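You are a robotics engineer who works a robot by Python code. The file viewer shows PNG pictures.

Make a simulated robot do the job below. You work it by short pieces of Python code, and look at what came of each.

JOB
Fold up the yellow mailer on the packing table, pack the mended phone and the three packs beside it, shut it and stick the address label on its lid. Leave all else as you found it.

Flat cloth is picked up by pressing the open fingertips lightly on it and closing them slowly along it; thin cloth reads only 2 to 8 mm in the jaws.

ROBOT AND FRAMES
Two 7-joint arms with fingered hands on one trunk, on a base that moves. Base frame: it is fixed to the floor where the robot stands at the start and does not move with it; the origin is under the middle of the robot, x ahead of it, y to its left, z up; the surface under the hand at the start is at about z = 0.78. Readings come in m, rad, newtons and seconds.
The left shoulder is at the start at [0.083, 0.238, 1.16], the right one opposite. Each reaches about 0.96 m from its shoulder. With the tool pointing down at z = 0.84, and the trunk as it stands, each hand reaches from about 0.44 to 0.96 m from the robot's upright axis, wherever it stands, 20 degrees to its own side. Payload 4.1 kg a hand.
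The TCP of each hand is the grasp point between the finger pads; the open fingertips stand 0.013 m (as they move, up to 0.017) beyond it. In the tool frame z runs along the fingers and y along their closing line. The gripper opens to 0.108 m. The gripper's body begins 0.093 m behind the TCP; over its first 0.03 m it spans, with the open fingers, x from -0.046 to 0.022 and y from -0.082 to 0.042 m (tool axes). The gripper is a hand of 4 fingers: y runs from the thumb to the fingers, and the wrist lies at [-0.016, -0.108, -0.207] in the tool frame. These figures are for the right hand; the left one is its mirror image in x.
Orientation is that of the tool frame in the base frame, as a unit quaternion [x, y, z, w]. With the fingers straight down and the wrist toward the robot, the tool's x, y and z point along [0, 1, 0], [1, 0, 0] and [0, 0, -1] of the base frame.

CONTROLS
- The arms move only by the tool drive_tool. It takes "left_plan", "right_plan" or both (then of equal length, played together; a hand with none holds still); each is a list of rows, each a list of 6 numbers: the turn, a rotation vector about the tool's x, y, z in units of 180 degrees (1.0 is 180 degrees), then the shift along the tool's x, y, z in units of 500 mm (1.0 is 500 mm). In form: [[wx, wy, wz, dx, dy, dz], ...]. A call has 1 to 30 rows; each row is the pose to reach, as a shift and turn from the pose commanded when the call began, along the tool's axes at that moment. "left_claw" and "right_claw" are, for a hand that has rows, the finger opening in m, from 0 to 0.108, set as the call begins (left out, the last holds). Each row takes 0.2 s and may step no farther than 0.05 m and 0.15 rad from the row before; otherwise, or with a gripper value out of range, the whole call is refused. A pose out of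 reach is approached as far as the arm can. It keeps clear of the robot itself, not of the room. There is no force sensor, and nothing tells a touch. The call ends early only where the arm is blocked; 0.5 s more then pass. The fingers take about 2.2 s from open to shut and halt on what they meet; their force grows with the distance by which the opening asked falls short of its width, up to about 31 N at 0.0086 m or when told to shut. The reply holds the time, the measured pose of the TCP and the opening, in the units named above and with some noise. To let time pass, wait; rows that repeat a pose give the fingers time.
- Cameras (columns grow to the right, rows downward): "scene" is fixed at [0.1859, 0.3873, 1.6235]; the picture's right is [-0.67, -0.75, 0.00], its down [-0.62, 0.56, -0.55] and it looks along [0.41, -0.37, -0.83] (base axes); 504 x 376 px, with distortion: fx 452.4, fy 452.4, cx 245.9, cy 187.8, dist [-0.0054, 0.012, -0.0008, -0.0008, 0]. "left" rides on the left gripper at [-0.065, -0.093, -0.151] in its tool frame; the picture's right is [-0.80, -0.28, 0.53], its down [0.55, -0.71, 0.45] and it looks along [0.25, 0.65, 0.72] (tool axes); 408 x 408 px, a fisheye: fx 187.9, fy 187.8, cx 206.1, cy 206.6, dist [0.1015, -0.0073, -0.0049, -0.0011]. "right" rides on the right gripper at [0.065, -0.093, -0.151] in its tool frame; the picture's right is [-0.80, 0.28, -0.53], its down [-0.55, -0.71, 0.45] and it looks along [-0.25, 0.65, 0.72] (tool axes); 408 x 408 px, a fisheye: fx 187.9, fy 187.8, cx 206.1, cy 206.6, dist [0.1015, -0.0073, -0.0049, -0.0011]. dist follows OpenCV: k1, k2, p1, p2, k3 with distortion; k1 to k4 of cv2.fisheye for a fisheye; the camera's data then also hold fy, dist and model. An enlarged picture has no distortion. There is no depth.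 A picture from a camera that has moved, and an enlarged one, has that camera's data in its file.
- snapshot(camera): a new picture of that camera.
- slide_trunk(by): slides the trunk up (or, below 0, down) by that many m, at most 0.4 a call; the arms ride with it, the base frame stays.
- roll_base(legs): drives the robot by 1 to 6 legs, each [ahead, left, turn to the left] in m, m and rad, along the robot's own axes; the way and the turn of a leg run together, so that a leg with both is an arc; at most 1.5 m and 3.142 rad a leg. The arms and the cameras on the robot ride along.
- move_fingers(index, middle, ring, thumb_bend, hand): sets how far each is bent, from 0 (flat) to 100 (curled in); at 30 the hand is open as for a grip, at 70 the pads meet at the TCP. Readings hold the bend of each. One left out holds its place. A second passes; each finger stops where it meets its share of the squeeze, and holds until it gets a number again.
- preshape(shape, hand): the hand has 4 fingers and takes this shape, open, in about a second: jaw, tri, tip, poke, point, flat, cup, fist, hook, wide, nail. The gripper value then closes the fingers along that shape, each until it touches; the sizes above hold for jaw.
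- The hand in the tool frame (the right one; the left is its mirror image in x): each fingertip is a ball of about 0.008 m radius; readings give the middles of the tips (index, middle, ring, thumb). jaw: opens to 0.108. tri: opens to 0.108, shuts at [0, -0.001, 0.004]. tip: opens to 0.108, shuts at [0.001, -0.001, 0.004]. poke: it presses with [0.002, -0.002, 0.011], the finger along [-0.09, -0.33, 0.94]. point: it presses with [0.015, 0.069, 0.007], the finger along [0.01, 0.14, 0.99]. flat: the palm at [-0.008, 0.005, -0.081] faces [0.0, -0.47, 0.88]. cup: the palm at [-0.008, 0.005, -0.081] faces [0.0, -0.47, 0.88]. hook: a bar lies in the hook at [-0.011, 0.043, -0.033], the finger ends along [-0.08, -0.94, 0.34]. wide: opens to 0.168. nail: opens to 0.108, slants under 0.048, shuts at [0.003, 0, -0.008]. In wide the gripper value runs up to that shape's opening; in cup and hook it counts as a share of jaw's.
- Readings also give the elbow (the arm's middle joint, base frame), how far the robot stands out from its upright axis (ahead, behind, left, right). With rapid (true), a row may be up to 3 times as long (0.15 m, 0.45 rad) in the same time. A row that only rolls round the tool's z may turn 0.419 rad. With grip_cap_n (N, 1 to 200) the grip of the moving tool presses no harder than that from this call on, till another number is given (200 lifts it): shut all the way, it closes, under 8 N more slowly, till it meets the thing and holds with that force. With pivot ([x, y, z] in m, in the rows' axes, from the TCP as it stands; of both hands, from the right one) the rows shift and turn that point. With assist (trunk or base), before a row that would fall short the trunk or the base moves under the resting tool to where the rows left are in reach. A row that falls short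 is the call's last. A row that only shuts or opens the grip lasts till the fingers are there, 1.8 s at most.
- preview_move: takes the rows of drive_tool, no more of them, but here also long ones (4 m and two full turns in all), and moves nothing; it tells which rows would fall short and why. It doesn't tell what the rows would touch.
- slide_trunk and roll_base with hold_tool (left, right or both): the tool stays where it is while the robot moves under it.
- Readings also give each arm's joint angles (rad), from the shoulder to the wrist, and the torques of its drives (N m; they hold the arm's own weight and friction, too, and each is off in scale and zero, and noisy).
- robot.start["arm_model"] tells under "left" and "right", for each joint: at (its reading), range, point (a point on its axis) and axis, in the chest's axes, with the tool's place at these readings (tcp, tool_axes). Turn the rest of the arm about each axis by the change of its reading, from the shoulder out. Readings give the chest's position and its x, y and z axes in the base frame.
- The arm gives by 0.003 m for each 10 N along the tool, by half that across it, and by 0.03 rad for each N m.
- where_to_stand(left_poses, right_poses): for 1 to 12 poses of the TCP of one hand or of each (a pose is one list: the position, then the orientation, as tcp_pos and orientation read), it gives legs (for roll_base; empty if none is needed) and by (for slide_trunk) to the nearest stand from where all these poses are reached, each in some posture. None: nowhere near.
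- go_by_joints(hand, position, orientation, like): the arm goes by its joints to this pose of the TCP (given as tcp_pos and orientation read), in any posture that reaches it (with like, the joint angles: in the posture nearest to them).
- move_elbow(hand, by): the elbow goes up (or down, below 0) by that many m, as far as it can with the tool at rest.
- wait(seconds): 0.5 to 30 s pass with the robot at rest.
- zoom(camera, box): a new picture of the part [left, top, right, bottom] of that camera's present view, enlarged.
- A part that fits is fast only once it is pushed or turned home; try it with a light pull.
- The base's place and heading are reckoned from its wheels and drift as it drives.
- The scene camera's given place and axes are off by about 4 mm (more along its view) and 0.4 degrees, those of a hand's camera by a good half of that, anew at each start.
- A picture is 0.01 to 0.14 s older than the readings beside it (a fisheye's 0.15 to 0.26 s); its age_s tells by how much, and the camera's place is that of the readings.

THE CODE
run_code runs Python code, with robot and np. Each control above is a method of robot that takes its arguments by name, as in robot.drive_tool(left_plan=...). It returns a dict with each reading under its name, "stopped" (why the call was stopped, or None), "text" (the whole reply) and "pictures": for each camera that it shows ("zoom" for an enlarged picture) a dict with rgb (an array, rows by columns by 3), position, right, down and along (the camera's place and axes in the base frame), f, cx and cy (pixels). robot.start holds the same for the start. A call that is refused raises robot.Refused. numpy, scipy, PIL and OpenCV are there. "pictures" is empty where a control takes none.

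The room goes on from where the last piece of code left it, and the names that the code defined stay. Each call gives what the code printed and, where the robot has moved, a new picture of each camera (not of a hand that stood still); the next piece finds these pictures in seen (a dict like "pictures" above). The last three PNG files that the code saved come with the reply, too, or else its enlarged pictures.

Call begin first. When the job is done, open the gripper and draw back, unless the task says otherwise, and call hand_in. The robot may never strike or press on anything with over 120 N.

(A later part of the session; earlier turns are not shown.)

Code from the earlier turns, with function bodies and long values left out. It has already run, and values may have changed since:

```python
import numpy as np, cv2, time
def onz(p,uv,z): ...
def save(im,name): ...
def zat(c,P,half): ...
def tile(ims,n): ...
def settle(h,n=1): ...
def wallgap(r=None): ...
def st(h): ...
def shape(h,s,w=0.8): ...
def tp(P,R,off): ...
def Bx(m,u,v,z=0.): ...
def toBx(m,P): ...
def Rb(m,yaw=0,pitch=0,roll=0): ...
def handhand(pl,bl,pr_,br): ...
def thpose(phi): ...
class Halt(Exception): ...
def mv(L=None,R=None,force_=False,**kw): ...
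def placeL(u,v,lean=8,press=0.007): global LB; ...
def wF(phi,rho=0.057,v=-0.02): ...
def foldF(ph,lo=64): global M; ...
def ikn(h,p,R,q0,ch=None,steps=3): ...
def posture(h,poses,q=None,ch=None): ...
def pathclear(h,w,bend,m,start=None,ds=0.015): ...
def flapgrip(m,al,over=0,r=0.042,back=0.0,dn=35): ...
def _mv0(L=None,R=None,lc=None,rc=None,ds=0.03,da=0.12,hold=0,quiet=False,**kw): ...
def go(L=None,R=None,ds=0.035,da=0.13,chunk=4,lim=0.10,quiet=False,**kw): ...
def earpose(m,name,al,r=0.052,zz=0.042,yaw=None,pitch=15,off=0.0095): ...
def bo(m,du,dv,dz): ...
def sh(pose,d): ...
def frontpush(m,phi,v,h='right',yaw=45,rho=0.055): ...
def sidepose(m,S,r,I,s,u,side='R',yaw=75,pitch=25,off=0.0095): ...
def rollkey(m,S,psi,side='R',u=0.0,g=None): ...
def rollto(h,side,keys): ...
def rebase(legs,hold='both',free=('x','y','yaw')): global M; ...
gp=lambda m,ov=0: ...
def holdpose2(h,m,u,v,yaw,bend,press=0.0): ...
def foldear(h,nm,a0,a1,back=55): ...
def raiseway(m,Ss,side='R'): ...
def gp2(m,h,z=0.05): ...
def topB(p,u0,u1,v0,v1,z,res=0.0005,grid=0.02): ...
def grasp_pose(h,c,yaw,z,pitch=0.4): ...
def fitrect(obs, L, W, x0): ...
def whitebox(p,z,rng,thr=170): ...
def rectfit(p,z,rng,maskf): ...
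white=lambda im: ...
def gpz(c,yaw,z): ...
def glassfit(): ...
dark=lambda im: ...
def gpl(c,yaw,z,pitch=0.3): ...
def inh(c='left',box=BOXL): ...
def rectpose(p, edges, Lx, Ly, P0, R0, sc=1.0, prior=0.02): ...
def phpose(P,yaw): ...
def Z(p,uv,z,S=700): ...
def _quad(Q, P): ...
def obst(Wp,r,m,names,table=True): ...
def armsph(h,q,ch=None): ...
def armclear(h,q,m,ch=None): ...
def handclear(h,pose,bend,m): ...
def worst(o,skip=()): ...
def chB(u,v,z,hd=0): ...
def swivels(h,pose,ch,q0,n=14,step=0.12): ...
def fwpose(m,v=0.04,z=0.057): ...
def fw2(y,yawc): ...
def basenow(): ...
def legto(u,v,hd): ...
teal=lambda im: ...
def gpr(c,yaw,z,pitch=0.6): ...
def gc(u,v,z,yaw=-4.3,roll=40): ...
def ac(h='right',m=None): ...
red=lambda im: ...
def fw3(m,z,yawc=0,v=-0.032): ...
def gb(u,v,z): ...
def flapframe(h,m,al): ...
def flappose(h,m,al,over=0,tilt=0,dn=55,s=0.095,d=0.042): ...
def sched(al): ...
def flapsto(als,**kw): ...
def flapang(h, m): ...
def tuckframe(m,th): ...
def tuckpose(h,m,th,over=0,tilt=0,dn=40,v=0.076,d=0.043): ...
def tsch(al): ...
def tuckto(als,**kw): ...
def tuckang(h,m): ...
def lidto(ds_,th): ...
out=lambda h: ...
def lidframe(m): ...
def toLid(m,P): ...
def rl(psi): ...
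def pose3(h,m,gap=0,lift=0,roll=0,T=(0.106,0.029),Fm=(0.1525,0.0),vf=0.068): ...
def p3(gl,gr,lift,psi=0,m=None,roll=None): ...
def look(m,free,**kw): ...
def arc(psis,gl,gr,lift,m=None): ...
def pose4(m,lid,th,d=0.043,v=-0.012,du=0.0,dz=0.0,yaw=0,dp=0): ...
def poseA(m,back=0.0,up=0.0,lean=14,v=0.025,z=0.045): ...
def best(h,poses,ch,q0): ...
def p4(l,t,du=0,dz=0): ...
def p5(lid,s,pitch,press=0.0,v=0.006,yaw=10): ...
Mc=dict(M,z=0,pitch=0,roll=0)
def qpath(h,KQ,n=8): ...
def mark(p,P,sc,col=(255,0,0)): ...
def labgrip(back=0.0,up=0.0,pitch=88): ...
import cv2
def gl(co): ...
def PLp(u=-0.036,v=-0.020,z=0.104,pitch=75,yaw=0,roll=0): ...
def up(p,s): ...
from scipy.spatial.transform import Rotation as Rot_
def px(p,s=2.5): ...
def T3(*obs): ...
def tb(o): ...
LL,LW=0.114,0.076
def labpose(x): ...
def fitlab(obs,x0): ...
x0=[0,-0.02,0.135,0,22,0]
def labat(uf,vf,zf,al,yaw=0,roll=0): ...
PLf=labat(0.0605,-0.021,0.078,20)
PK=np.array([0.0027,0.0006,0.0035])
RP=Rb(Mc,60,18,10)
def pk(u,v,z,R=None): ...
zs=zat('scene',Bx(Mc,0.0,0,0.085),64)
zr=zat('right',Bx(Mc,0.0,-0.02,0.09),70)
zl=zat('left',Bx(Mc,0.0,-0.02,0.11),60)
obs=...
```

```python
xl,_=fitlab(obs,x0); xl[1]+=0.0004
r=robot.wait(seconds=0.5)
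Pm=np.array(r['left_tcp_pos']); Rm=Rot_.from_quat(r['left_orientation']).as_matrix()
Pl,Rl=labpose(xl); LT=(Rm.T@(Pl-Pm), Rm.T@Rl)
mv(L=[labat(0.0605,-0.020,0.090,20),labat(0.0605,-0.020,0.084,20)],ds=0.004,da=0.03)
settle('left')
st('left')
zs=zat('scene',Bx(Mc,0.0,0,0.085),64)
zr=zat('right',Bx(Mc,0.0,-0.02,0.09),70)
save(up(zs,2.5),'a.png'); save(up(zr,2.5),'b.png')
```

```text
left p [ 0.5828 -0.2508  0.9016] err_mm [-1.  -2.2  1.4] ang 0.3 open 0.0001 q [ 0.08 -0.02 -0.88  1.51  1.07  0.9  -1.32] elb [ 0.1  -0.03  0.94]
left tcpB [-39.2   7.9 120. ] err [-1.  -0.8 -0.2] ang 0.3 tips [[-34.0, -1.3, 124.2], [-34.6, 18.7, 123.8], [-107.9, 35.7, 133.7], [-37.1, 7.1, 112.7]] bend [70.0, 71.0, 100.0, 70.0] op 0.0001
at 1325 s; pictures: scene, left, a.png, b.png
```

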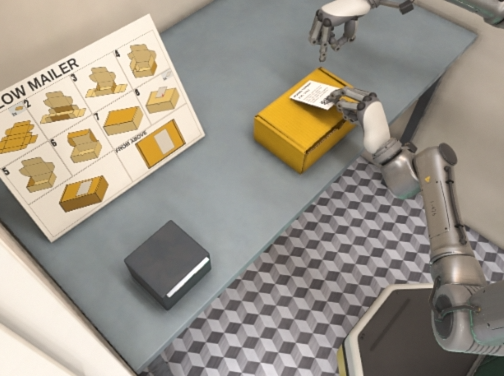

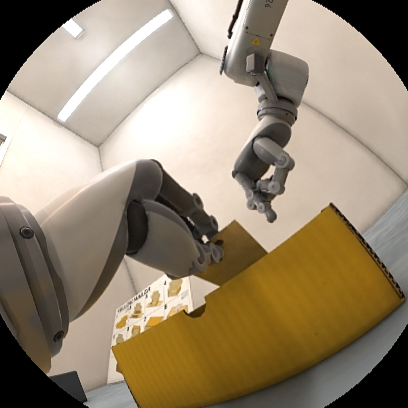

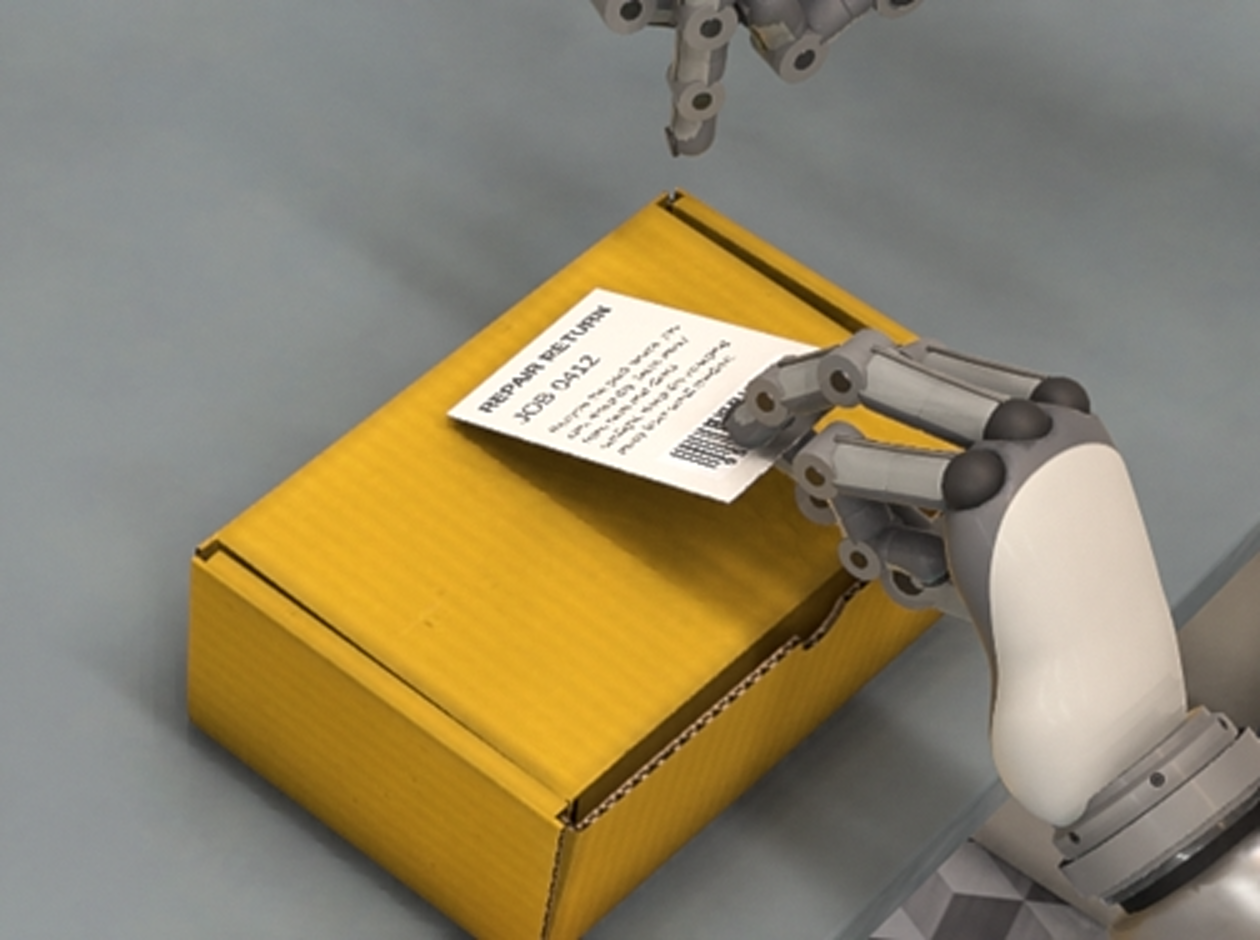

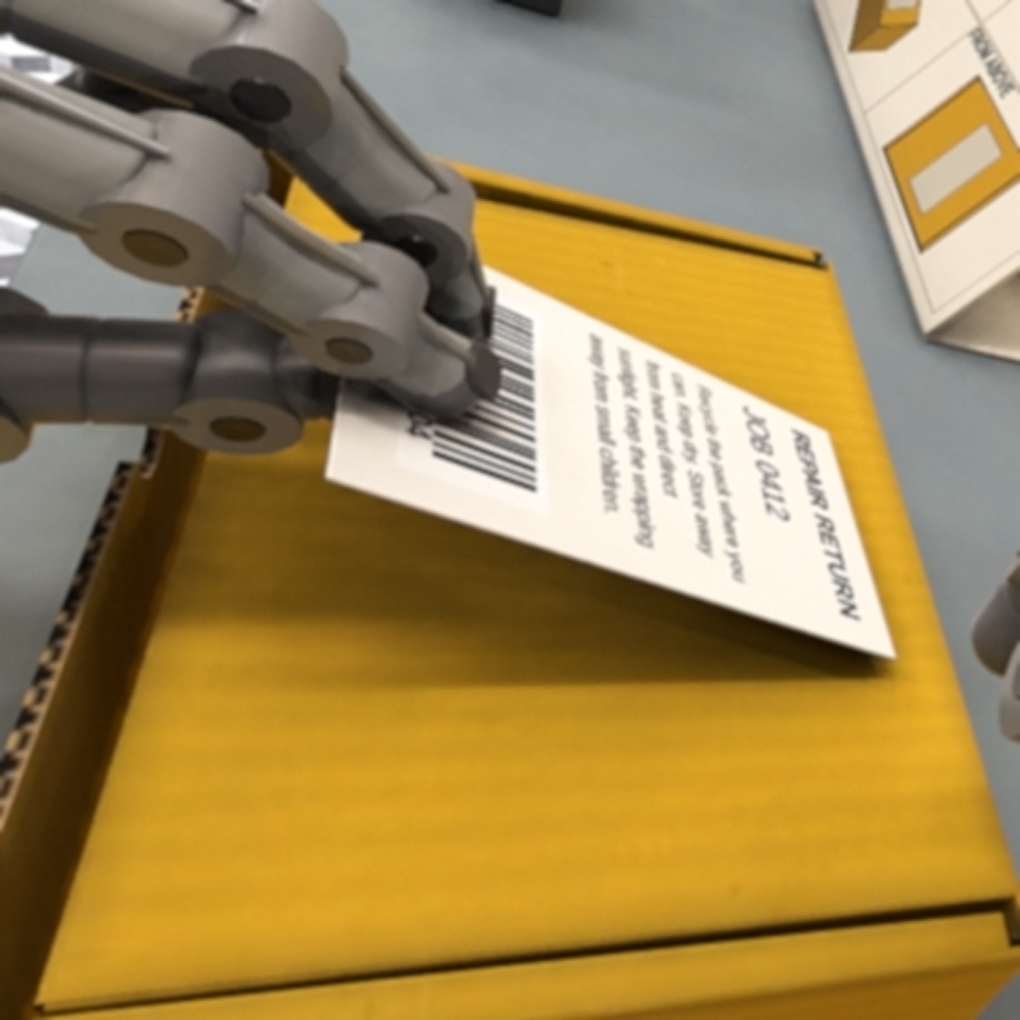

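```python
obs=[(zs,'FL',(446,415)),(zs,'FR',(597,289)),(zs,'NL',(730,503)),(zr,'NR',(326,478)),(zr,'FR',(896,659)),(zr,'FL',(828,436))]
x,e=fitlab(obs,x0); P_,R_=labpose(x)
print((x[:3]*1000).round(1),x[3:].round(1),'far',(np.array(toBx(Mc,P_+R_@np.array([LL/2,0,0])))*1000).round(1),e.round(1))
print('FL',tb(T3((zs,(446,415)),(zr,(828,436)))))
print('FR',tb(T3((zs,(597,289)),(zr,(896,659)))))
print('lid rear-left',tb(T3((zs,(215,541)),(zr,(826,268)))))
print('lid rear-right',tb(T3((zs,(664,202)),(zr,(1011,898)))))
```

```text
[  6.7 -19.1 102.8] [ 0.5 20.1 -2.6] far [ 60.3 -18.5  83.2] [-0.8 -0.1 -1.2 -1.2 -0.1 -0.5 -0.9 -0.2 -0.5  0.8 -0.8  0.1]
FL (array([59.2, 18.9, 82. ]), [0.0007, 0.0007])
FR (array([ 60.5, -56.3,  85.3]), [0.0011, 0.0011])
lid rear-left (array([ 75.3, 107.9,  79. ]), [0.0, 0.0])
lid rear-right (array([  74.7, -109.1,   80.4]), [0.0015, 0.0015])
at 1325 s; pictures: none, as the robot has not moved
```

```python
def la(z,du=0,al=20): return labat(0.060+du,-0.0213,z,al,yaw=-0.4,roll=1.8)
mv(L=[la(0.083),la(0.080),la(0.077)],ds=0.002,da=0.02)
settle('left')
st('left')
zs=zat('scene',Bx(Mc,0.0,0,0.085),64)
zr=zat('right',Bx(Mc,0.0,-0.02,0.09),70)
save(up(zs,2.5),'a.png'); save(up(zr,2.5),'b.png')
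```

```text
left p [ 0.5837 -0.2469  0.894 ] err_mm [0.4 2.3 0.9] ang 0.2 open 0.0001 q [ 0.09 -0.   -0.89  1.49  1.06  0.91 -1.3 ] elb [ 0.1  -0.02  0.94]
left tcpB [-40.3   7.6 112.9] err [-1.6 -0.5 -0.2] ang 0.1 tips [[-35.2, -3.3, 116.9], [-35.6, 18.2, 117.1], [-108.7, 36.0, 127.1], [-39.9, 7.4, 106.2]] bend [70.0, 71.0, 100.0, 69.0] op 0.0001
at 1327 s; pictures: scene, left, a.png, b.png
```

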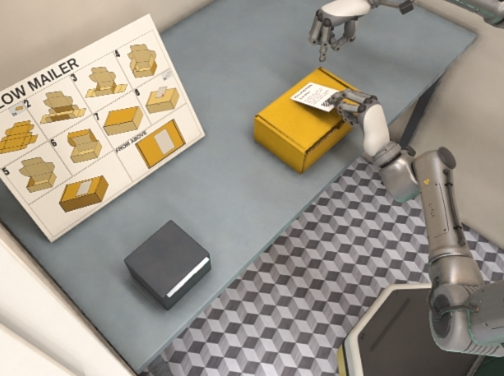

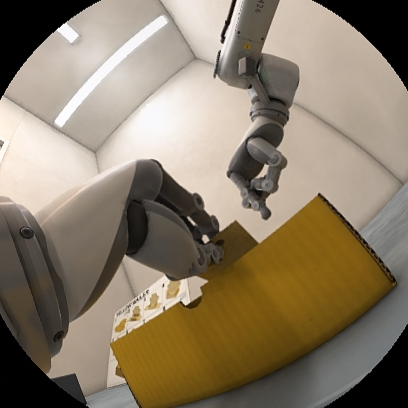

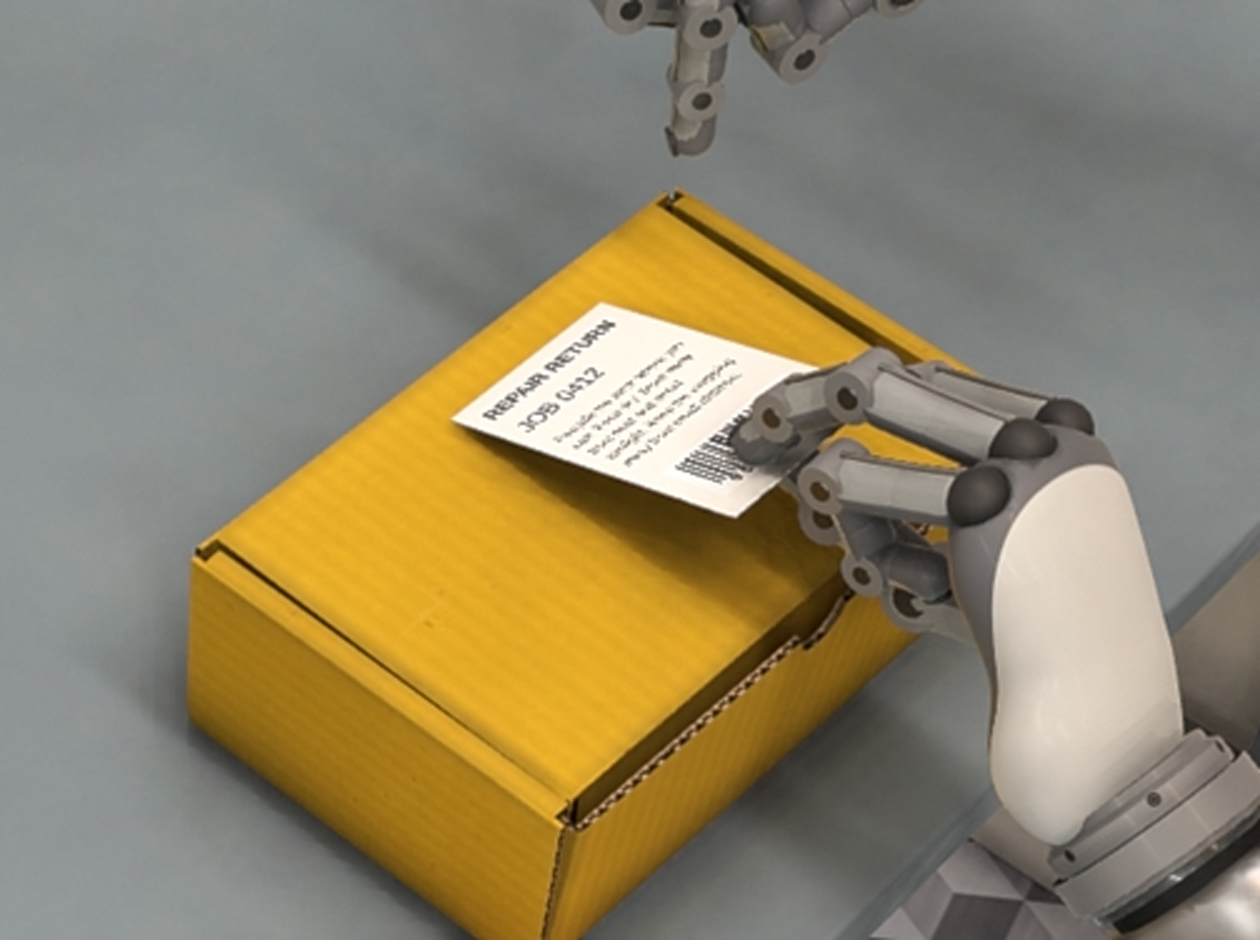

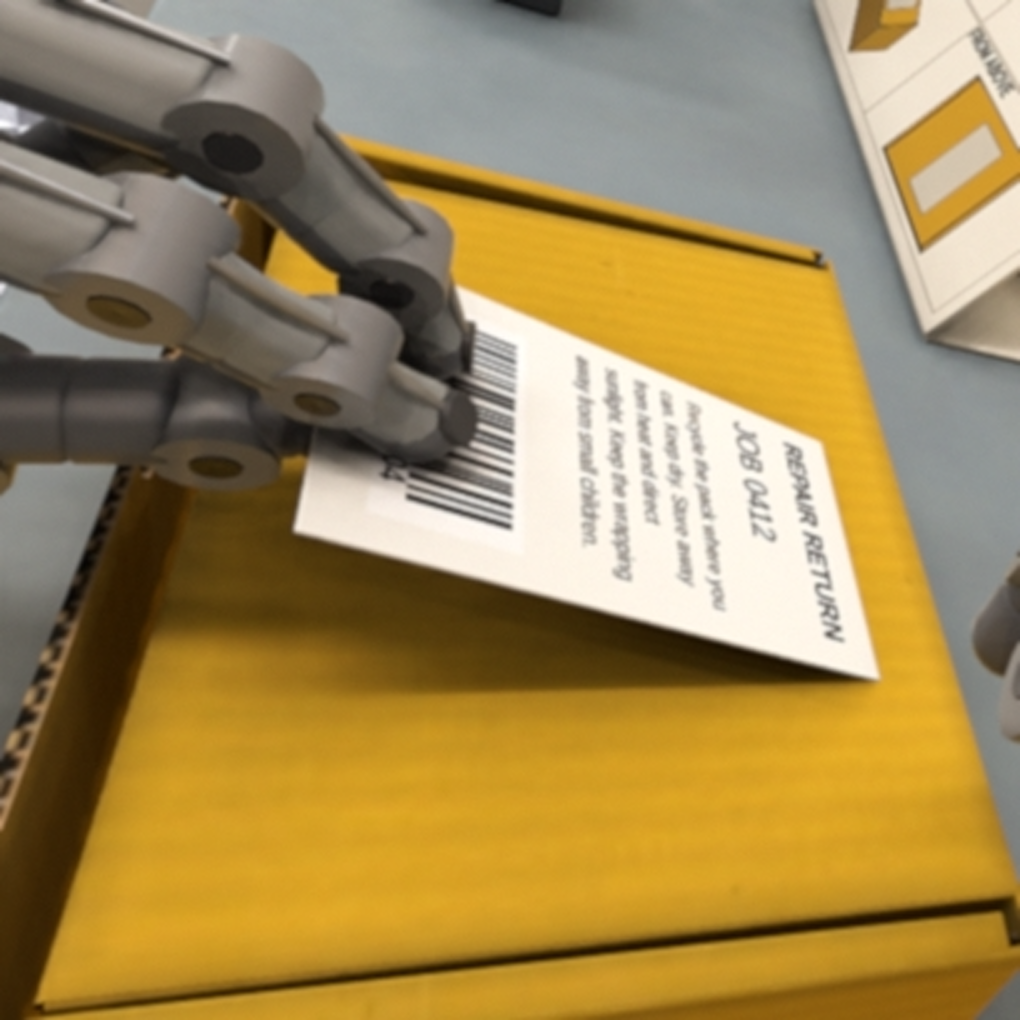

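```python
obs=[(zs,'FL',(451,419)),(zs,'FR',(602,302)),(zs,'NL',(737,518)),(zr,'NR',(294,531)),(zr,'FR',(880,681)),(zr,'FL',(820,442))]
x,e=fitlab(obs,x0); P_,R_=labpose(x)
print((x[:3]*1000).round(1),x[3:].round(1),'far',(np.array(toBx(Mc,P_+R_@np.array([LL/2,0,0])))*1000).round(1),e.round(1))
go(R=[pk(0.054,-0.05,0.125),pk(0.053,-0.02,0.108),pk(0.053,-0.02,0.099)],ds=0.01,da=0.08)
settle('right')
st('right'); print(wallgap())
zs=zat('scene',Bx(Mc,0.03,-0.02,0.085),35)
zr=zat('right',Bx(Mc,0.02,-0.02,0.09),70)
save(tile([zs['rgb'],zr['rgb']],2),'a.png')
```

```text
[  4.6 -20.7  97.1] [ 1.1 18.   0.2] far [ 58.8 -19.7  79.5] [-0.9  0.1 -1.4 -1.   0.2 -0.6 -1.2 -0.2 -0.5  0.3 -0.3  0.6]
right p [ 0.6771 -0.2415  0.8824] err_mm [-0.1  2.4  0.8] ang 0.2 open 0.0 q [ 0.57  0.42 -0.51  1.5   1.22 -0.97 -0.5 ] elb [ 0.34 -0.57  1.04]
wallgap {'left': 0.332, 'right': 0.233}
right tcpB [ 57.    4.1 101.2] err [ 1.7 -1.2 -0.4] ang 0.3 tips [[55.2, 5.9, 98.8], [62.6, -22.3, 146.4], [75.4, -35.6, 149.0], [49.3, -11.3, 143.2]] bend [71.0, 93.0, 95.0, 100.0] op 0.0
{'left': 0.332, 'right': 0.228}
at 1332 s; pictures: scene, right, a.png
```

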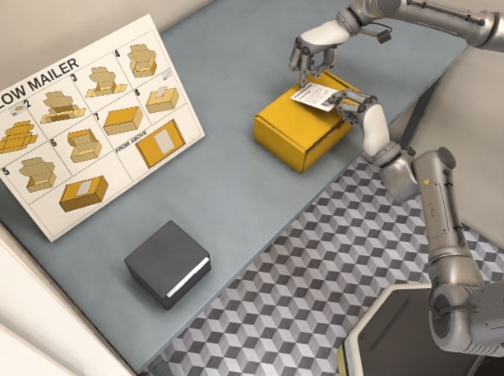

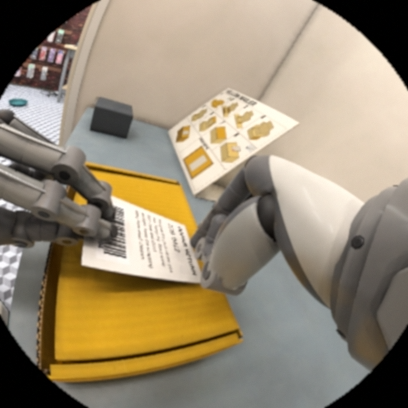

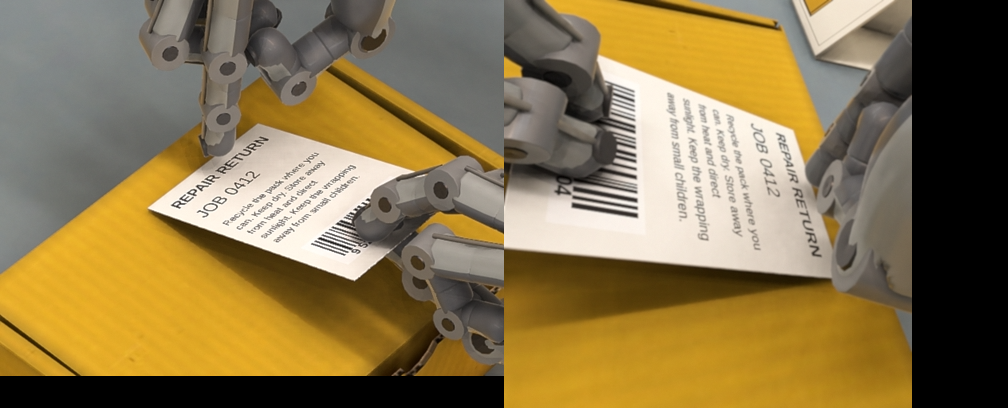

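```python
mv(R=[pk(0.050,-0.019,0.094),pk(0.050,-0.019,0.091),pk(0.050,-0.019,0.0885)],ds=0.002)
settle('right')
st('right'); st('left')
zs=zat('scene',Bx(Mc,0.01,-0.02,0.085),35)
zr=zat('right',Bx(Mc,0.02,-0.02,0.09),70)
save(tile([zs['rgb'],zr['rgb']],2),'a.png')
```

```text
right p [ 0.6761 -0.245   0.8707] err_mm [ 1.9 -2.  -0.4] ang 0.3 open 0.0 q [ 0.55  0.42 -0.51  1.49  1.22 -0.95 -0.51] elb [ 0.34 -0.57  1.02]
right tcpB [51.7  6.8 93.5] err [-0.6  0.4  2.4] ang 0.4 tips [[48.5, 8.9, 90.7], [57.3, -19.5, 138.7], [70.2, -32.7, 141.4], [43.6, -9.3, 134.4]] bend [71.0, 93.0, 95.0, 100.0] op 0.0
left tcpB [-40.4   7.7 112.9] err [-1.7 -0.4 -0.2] ang 0.1 tips [[-35.7, -3.1, 116.1], [-35.2, 16.7, 117.4], [-108.8, 36.0, 127.1], [-39.8, 7.4, 105.3]] bend [70.0, 71.0, 100.0, 70.0] op 0.0001
at 1334 s; pictures: scene, right, a.png
```

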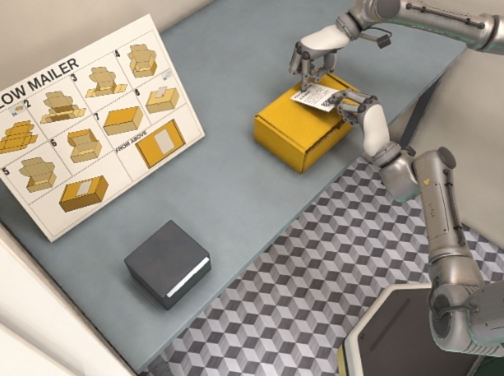

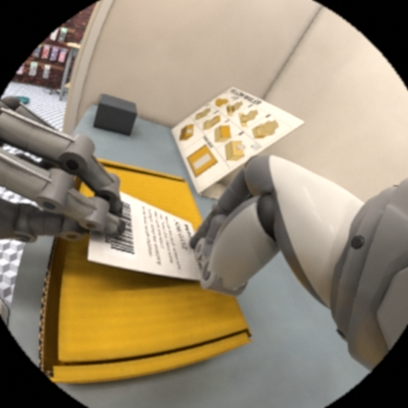

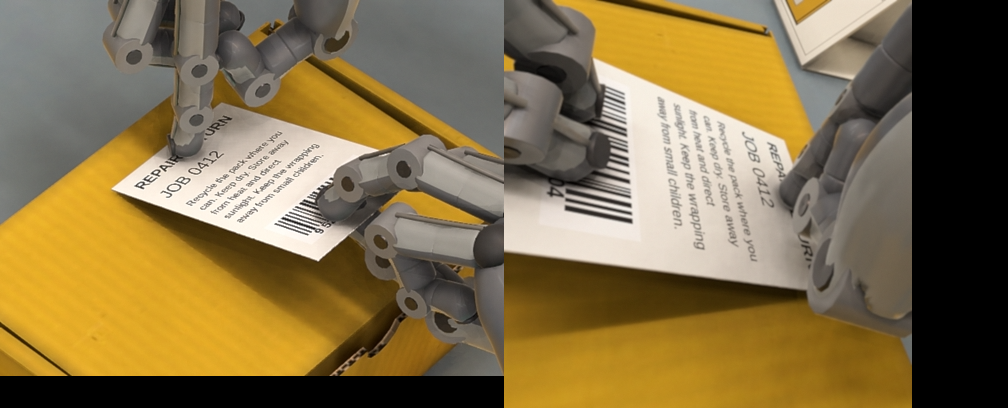

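```python
mv(R=[pk(0.0505,-0.019,0.087)],ds=0.002,quiet=True)
mv(L=[la(0.077)],lc=0.009,hold=4)
st('left'); st('right')
zs=zat('scene',Bx(Mc,0.01,-0.02,0.085),35)
zr=zat('right',Bx(Mc,0.0,-0.02,0.09),80)
save(tile([zs['rgb'],zr['rgb']],2),'a.png')
```

```text
left p [ 0.5817 -0.2497  0.8929] err_mm [-1.6 -0.5 -0.2] ang 0.1 open 0.0083 q [ 0.09 -0.01 -0.89  1.48  1.05  0.91 -1.3 ] elb [ 0.1  -0.02  0.94]
left tcpB [-40.4   7.7 112.9] err [-1.7 -0.4 -0.2] ang 0.1 tips [[-34.6, -4.3, 121.4], [-34.6, 15.6, 122.4], [-108.8, 36.0, 127.1], [-40.5, 9.7, 99.2]] bend [67.0, 69.0, 100.0, 66.0] op 0.0083
right tcpB [51.8  6.7 91.3] err [-1.1  0.3  1.7] ang 0.4 tips [[49.1, 9.6, 88.7], [57.4, -19.6, 136.5], [70.3, -32.8, 139.2], [43.7, -9.4, 132.2]] bend [71.0, 93.0, 95.0, 100.0] op 0.0
at 1337 s; pictures: scene, left, a.png
```

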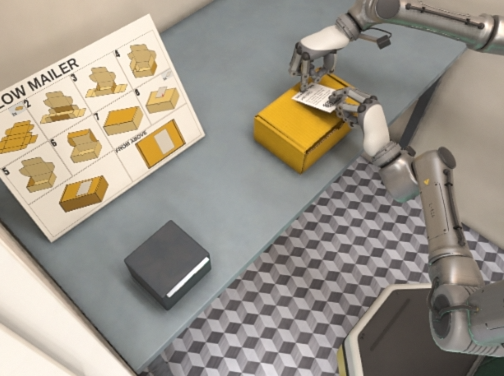

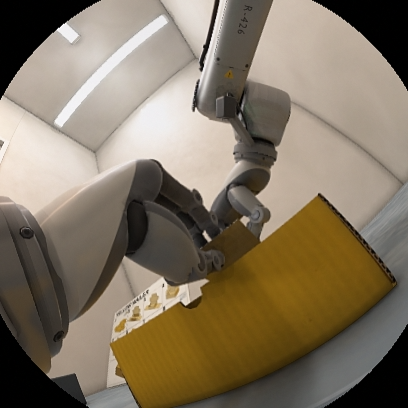

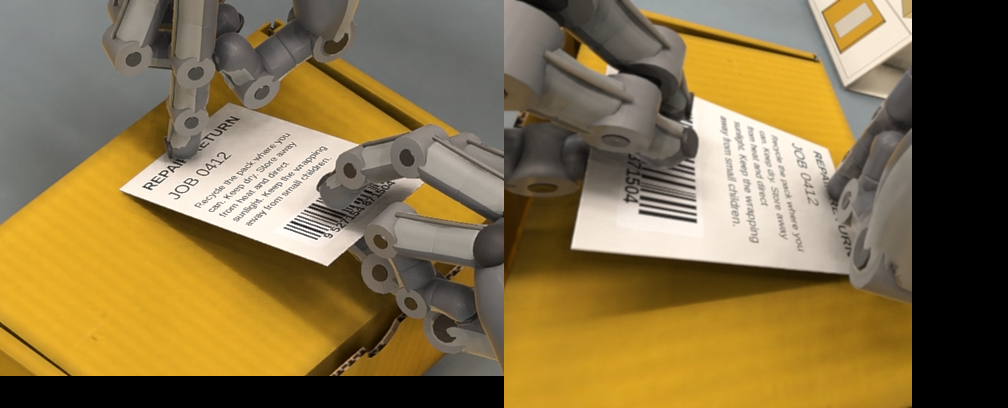

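```python
zs=zat('scene',Bx(Mc,0.0,0,0.085),64)
zr=zat('right',Bx(Mc,0.0,-0.02,0.09),95)
save(up(zs,2.5),'a.png'); save(up(zr,2.5),'b.png')
```

```text
at 1337 s; pictures: a.png, b.png
```

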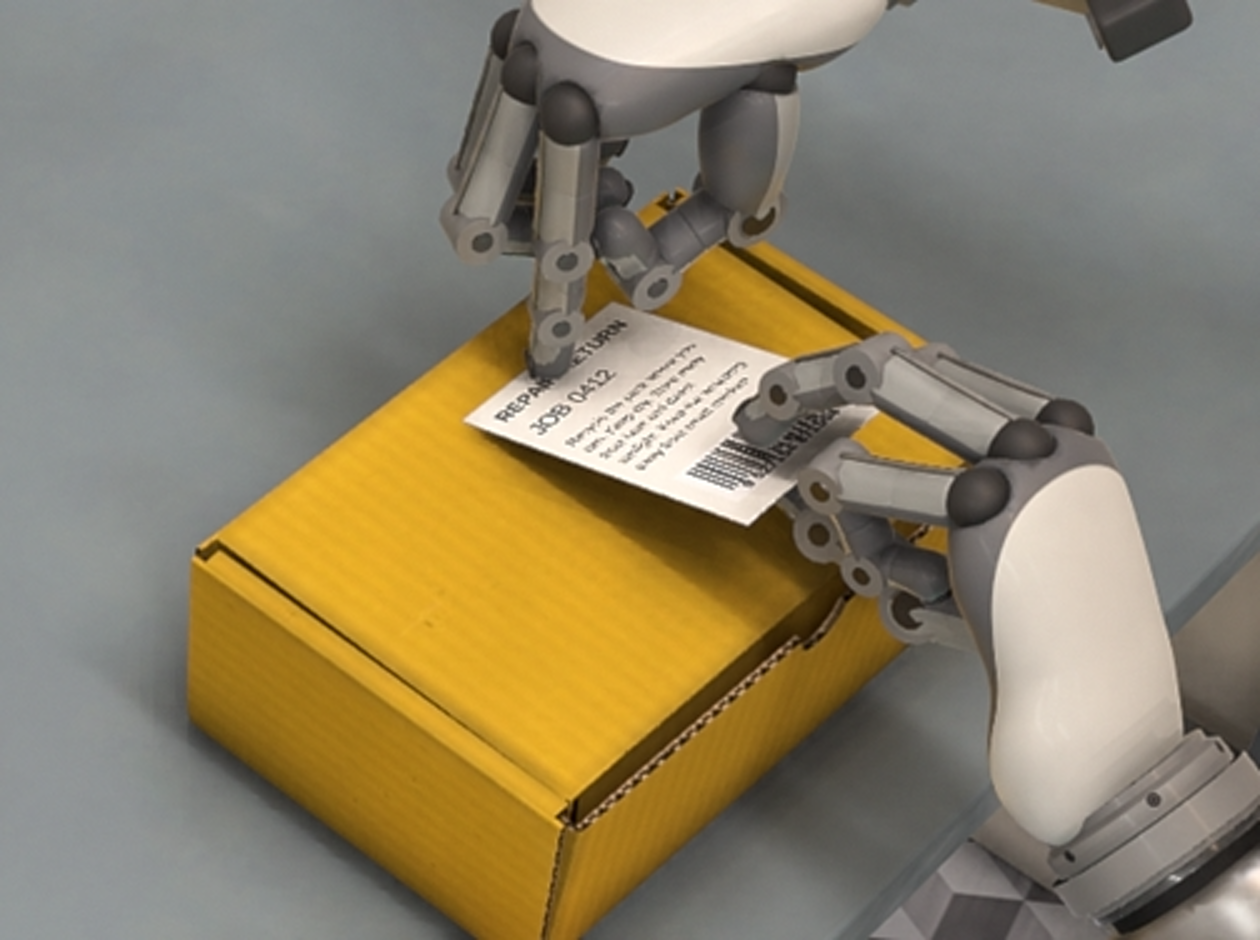

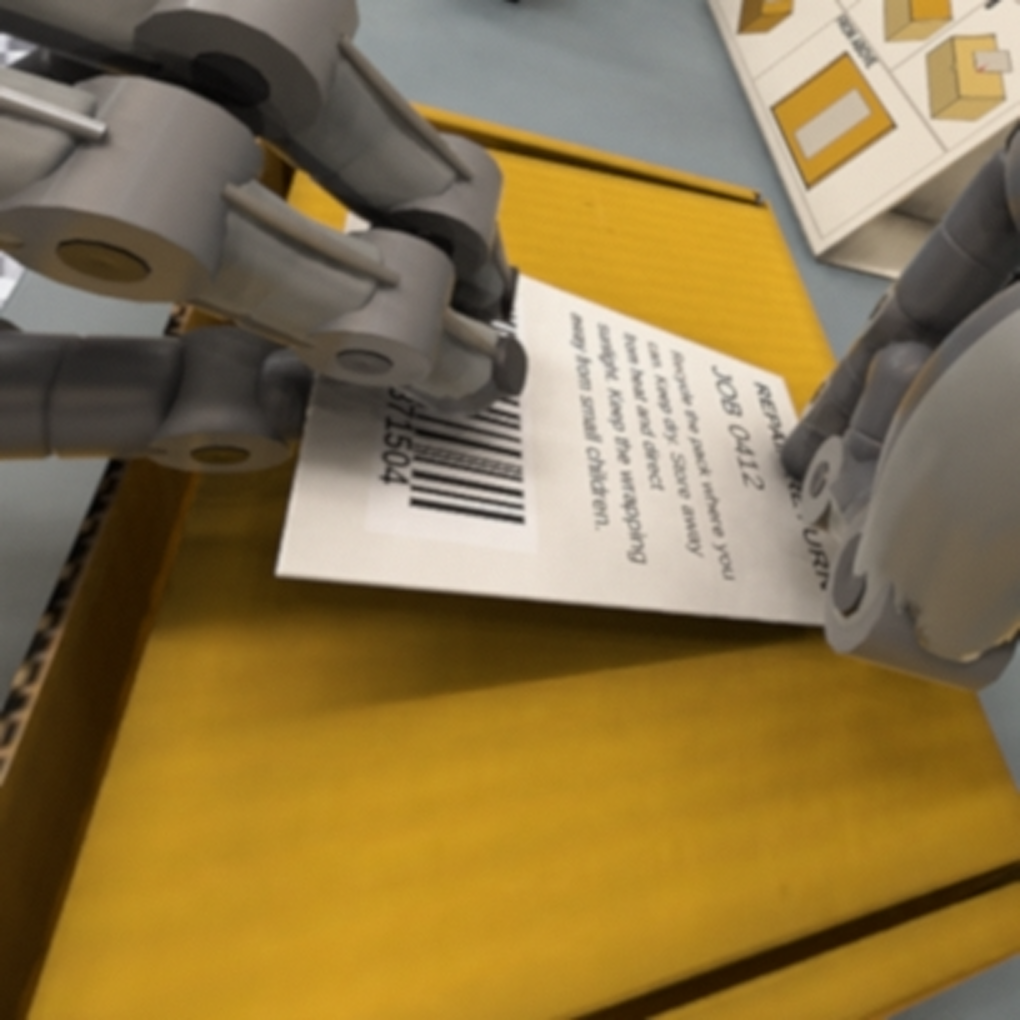

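```python
obs=[(zs,'FL',(463,422)),(zs,'FR',(613,303)),(zs,'NL',(748,525)),(zr,'NR',(276,575)),(zr,'FL',(783,376))]
x,e=fitlab(obs,x0); P_,R_=labpose(x)
print((x[:3]*1000).round(1),x[3:].round(1),'far',(np.array(toBx(Mc,P_+R_@np.array([LL/2,0,0])))*1000).round(1),e.round(1))
for a,b in [((451,419),(463,422)),((602,302),(613,303))]:
    print([(np.array(toBx(Mc,onz(zs,px(k),0.78+0.0795)))*1000).round(1) for k in (a,b)])
```

```text
[  1.8 -23.   95.7] [ 0.9 17.4  0.1] far [ 56.2 -22.2  78.6] [-1.4 -0.2 -1.4 -0.7  0.1 -0.9 -1.6 -0.2 -0.7  1.1]
[array([[57.6, 17.3, 79.5]]), array([[54.1, 15.6, 79.5]])]
[array([[ 57.6, -57.6,  79.5]]), array([[ 54.7, -59.8,  79.5]])]
at 1337 s; pictures: none, as the robot has not moved
```

```python
def la2(z,du=0,dv=0): return labat(0.060+du,-0.0213+dv,z,20,yaw=-0.4,roll=1.8)
mv(L=[la2(0.077,0.005,0.002)],R=[pk(0.0505+0.005,-0.019+0.002,0.087)],ds=0.0015,hold=2)
st('left'); st('right')
zs=zat('scene',Bx(Mc,0.0,0,0.085),64)
def labcorn(p,z=0.0795):
    hsv=cv2.cvtColor(p['rgb'],cv2.COLOR_RGB2HSV)
    return hsv
save(up(zs,2.5),'a.png')
```

```text
left p [ 0.5865 -0.2473  0.8922] err_mm [-1.7 -0.4 -0.9] ang 0.1 open 0.0108 q [ 0.09 -0.   -0.88  1.47  1.06  0.91 -1.3 ] elb [ 0.11 -0.02  0.93]
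right p [ 0.6778 -0.24    0.8687] err_mm [-1.8  0.8 -0.9] ang 0.4 open 0.0 q [ 0.56  0.41 -0.52  1.48  1.22 -0.95 -0.52] elb [ 0.34 -0.57  1.03]
left tcpB [-35.4   9.7 112.2] err [-1.8 -0.2 -0.9] ang 0.1 tips [[-29.8, -0.6, 121.6], [-27.8, 17.3, 124.2], [-95.1, 38.0, 121.6], [-35.5, 11.6, 98.5]] bend [67.0, 67.0, 96.0, 66.0] op 0.0108
right tcpB [56.2  9.1 88.7] err [-1.7  0.9 -0.9] ang 0.4 tips [[55.6, 13.7, 85.3], [61.8, -17.2, 133.9], [74.7, -30.4, 136.6], [48.1, -6.9, 129.6]] bend [70.0, 93.0, 95.0, 100.0] op 0.0
at 1339 s; pictures: scene, right, left, a.png
```

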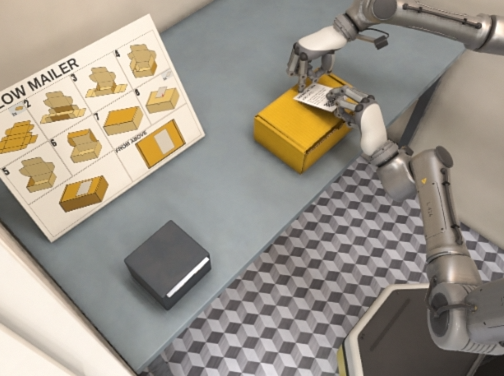

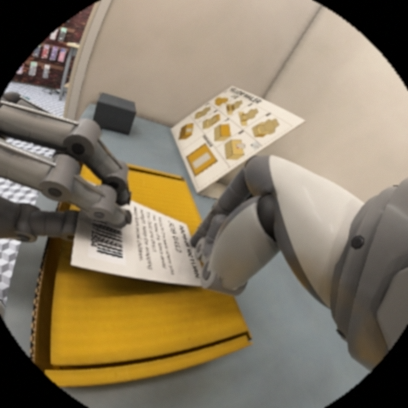

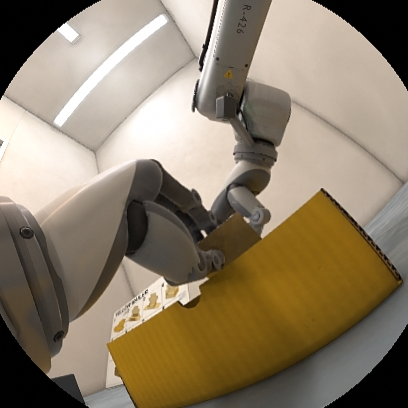

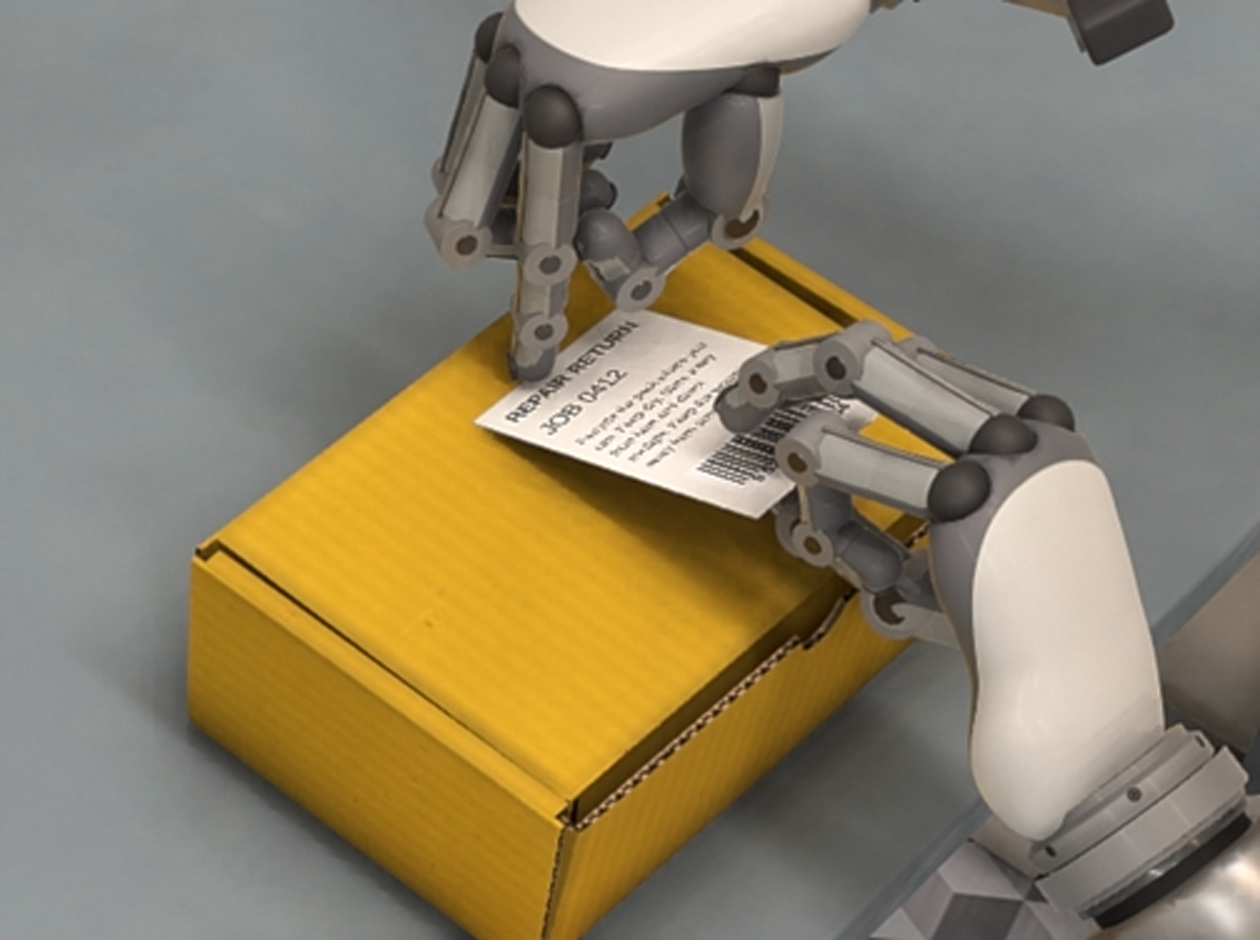

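```python
def labmask(p):
    hsv=cv2.cvtColor(p['rgb'],cv2.COLOR_RGB2HSV)
    return hsv
mv(R=[pk(0.056,-0.019,0.097),pk(0.058,-0.04,0.125),pk(0.058,-0.075,0.135)],ds=0.01,quiet=True)
za=zat('scene',Bx(Mc,0.0,-0.02,0.09),34)
mv(L=[la2(0.077,0.011,0.002)],ds=0.002,hold=2)
st('left')
zb=zat('scene',Bx(Mc,0.0,-0.02,0.09),34)
save(tile([up(za,1.4),up(zb,1.4)],2),'a.png')
```

```text
left p [ 0.5939 -0.2477  0.8899] err_mm [-0.3 -1.1 -3.2] ang 0.2 open 0.0088 q [ 0.12 -0.   -0.89  1.46  1.08  0.92 -1.3 ] elb [ 0.11 -0.02  0.93]
left tcpB [-28.1   8.6 109.9] err [-0.4 -1.1 -3.2] ang 0.2 tips [[-22.4, -1.6, 119.3], [-20.5, 16.3, 121.9], [-88.4, 37.3, 119.9], [-28.0, 10.7, 95.6]] bend [67.0, 67.0, 95.0, 67.0] op 0.0088
at 1343 s; pictures: scene, right, left, a.png
```

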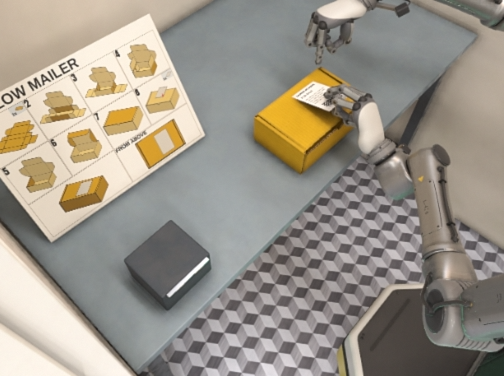

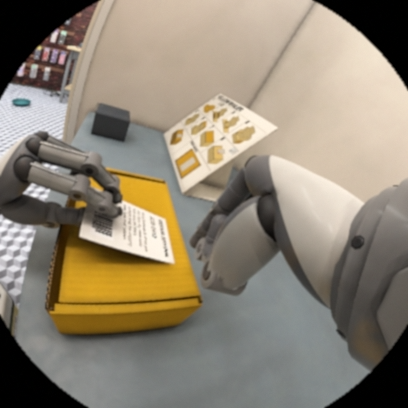

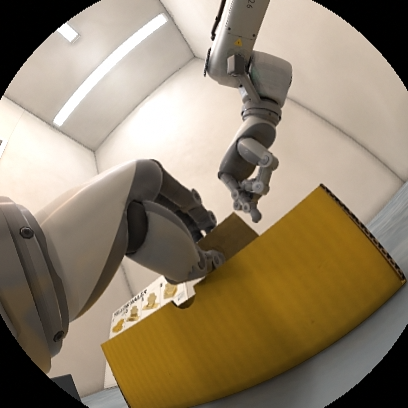

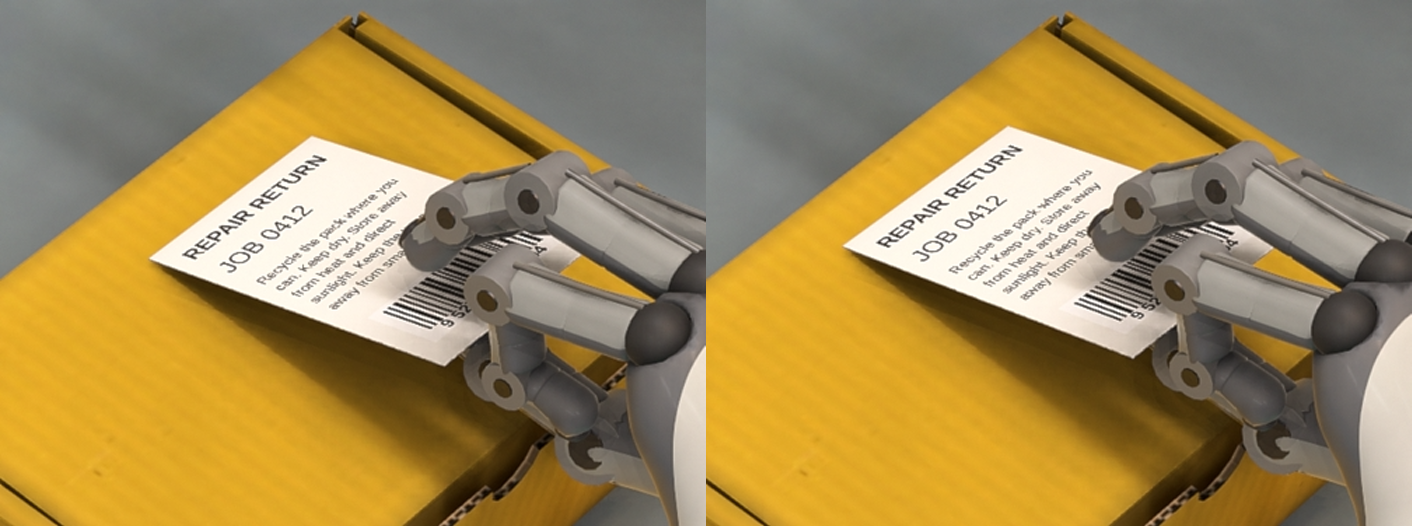

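```python
mv(L=[la2(0.080,0.011,0.002)],ds=0.002,hold=2,quiet=True)
st('left')
zs=zat('scene',Bx(Mc,0.0,0,0.085),64)
zr=zat('right',Bx(Mc,0.0,-0.02,0.09),70)
save(up(zs,2.5),'a.png'); save(up(zr,2.5),'b.png')
```

```text
left tcpB [-28.4   8.7 114.8] err [-0.7 -1.  -1.3] ang 0.2 tips [[-22.7, -1.6, 124.2], [-20.8, 16.3, 126.8], [-88.7, 37.4, 124.7], [-28.3, 10.7, 100.5]] bend [67.0, 67.0, 95.0, 67.0] op 0.0088
at 1344 s; pictures: scene, a.png, b.png
```

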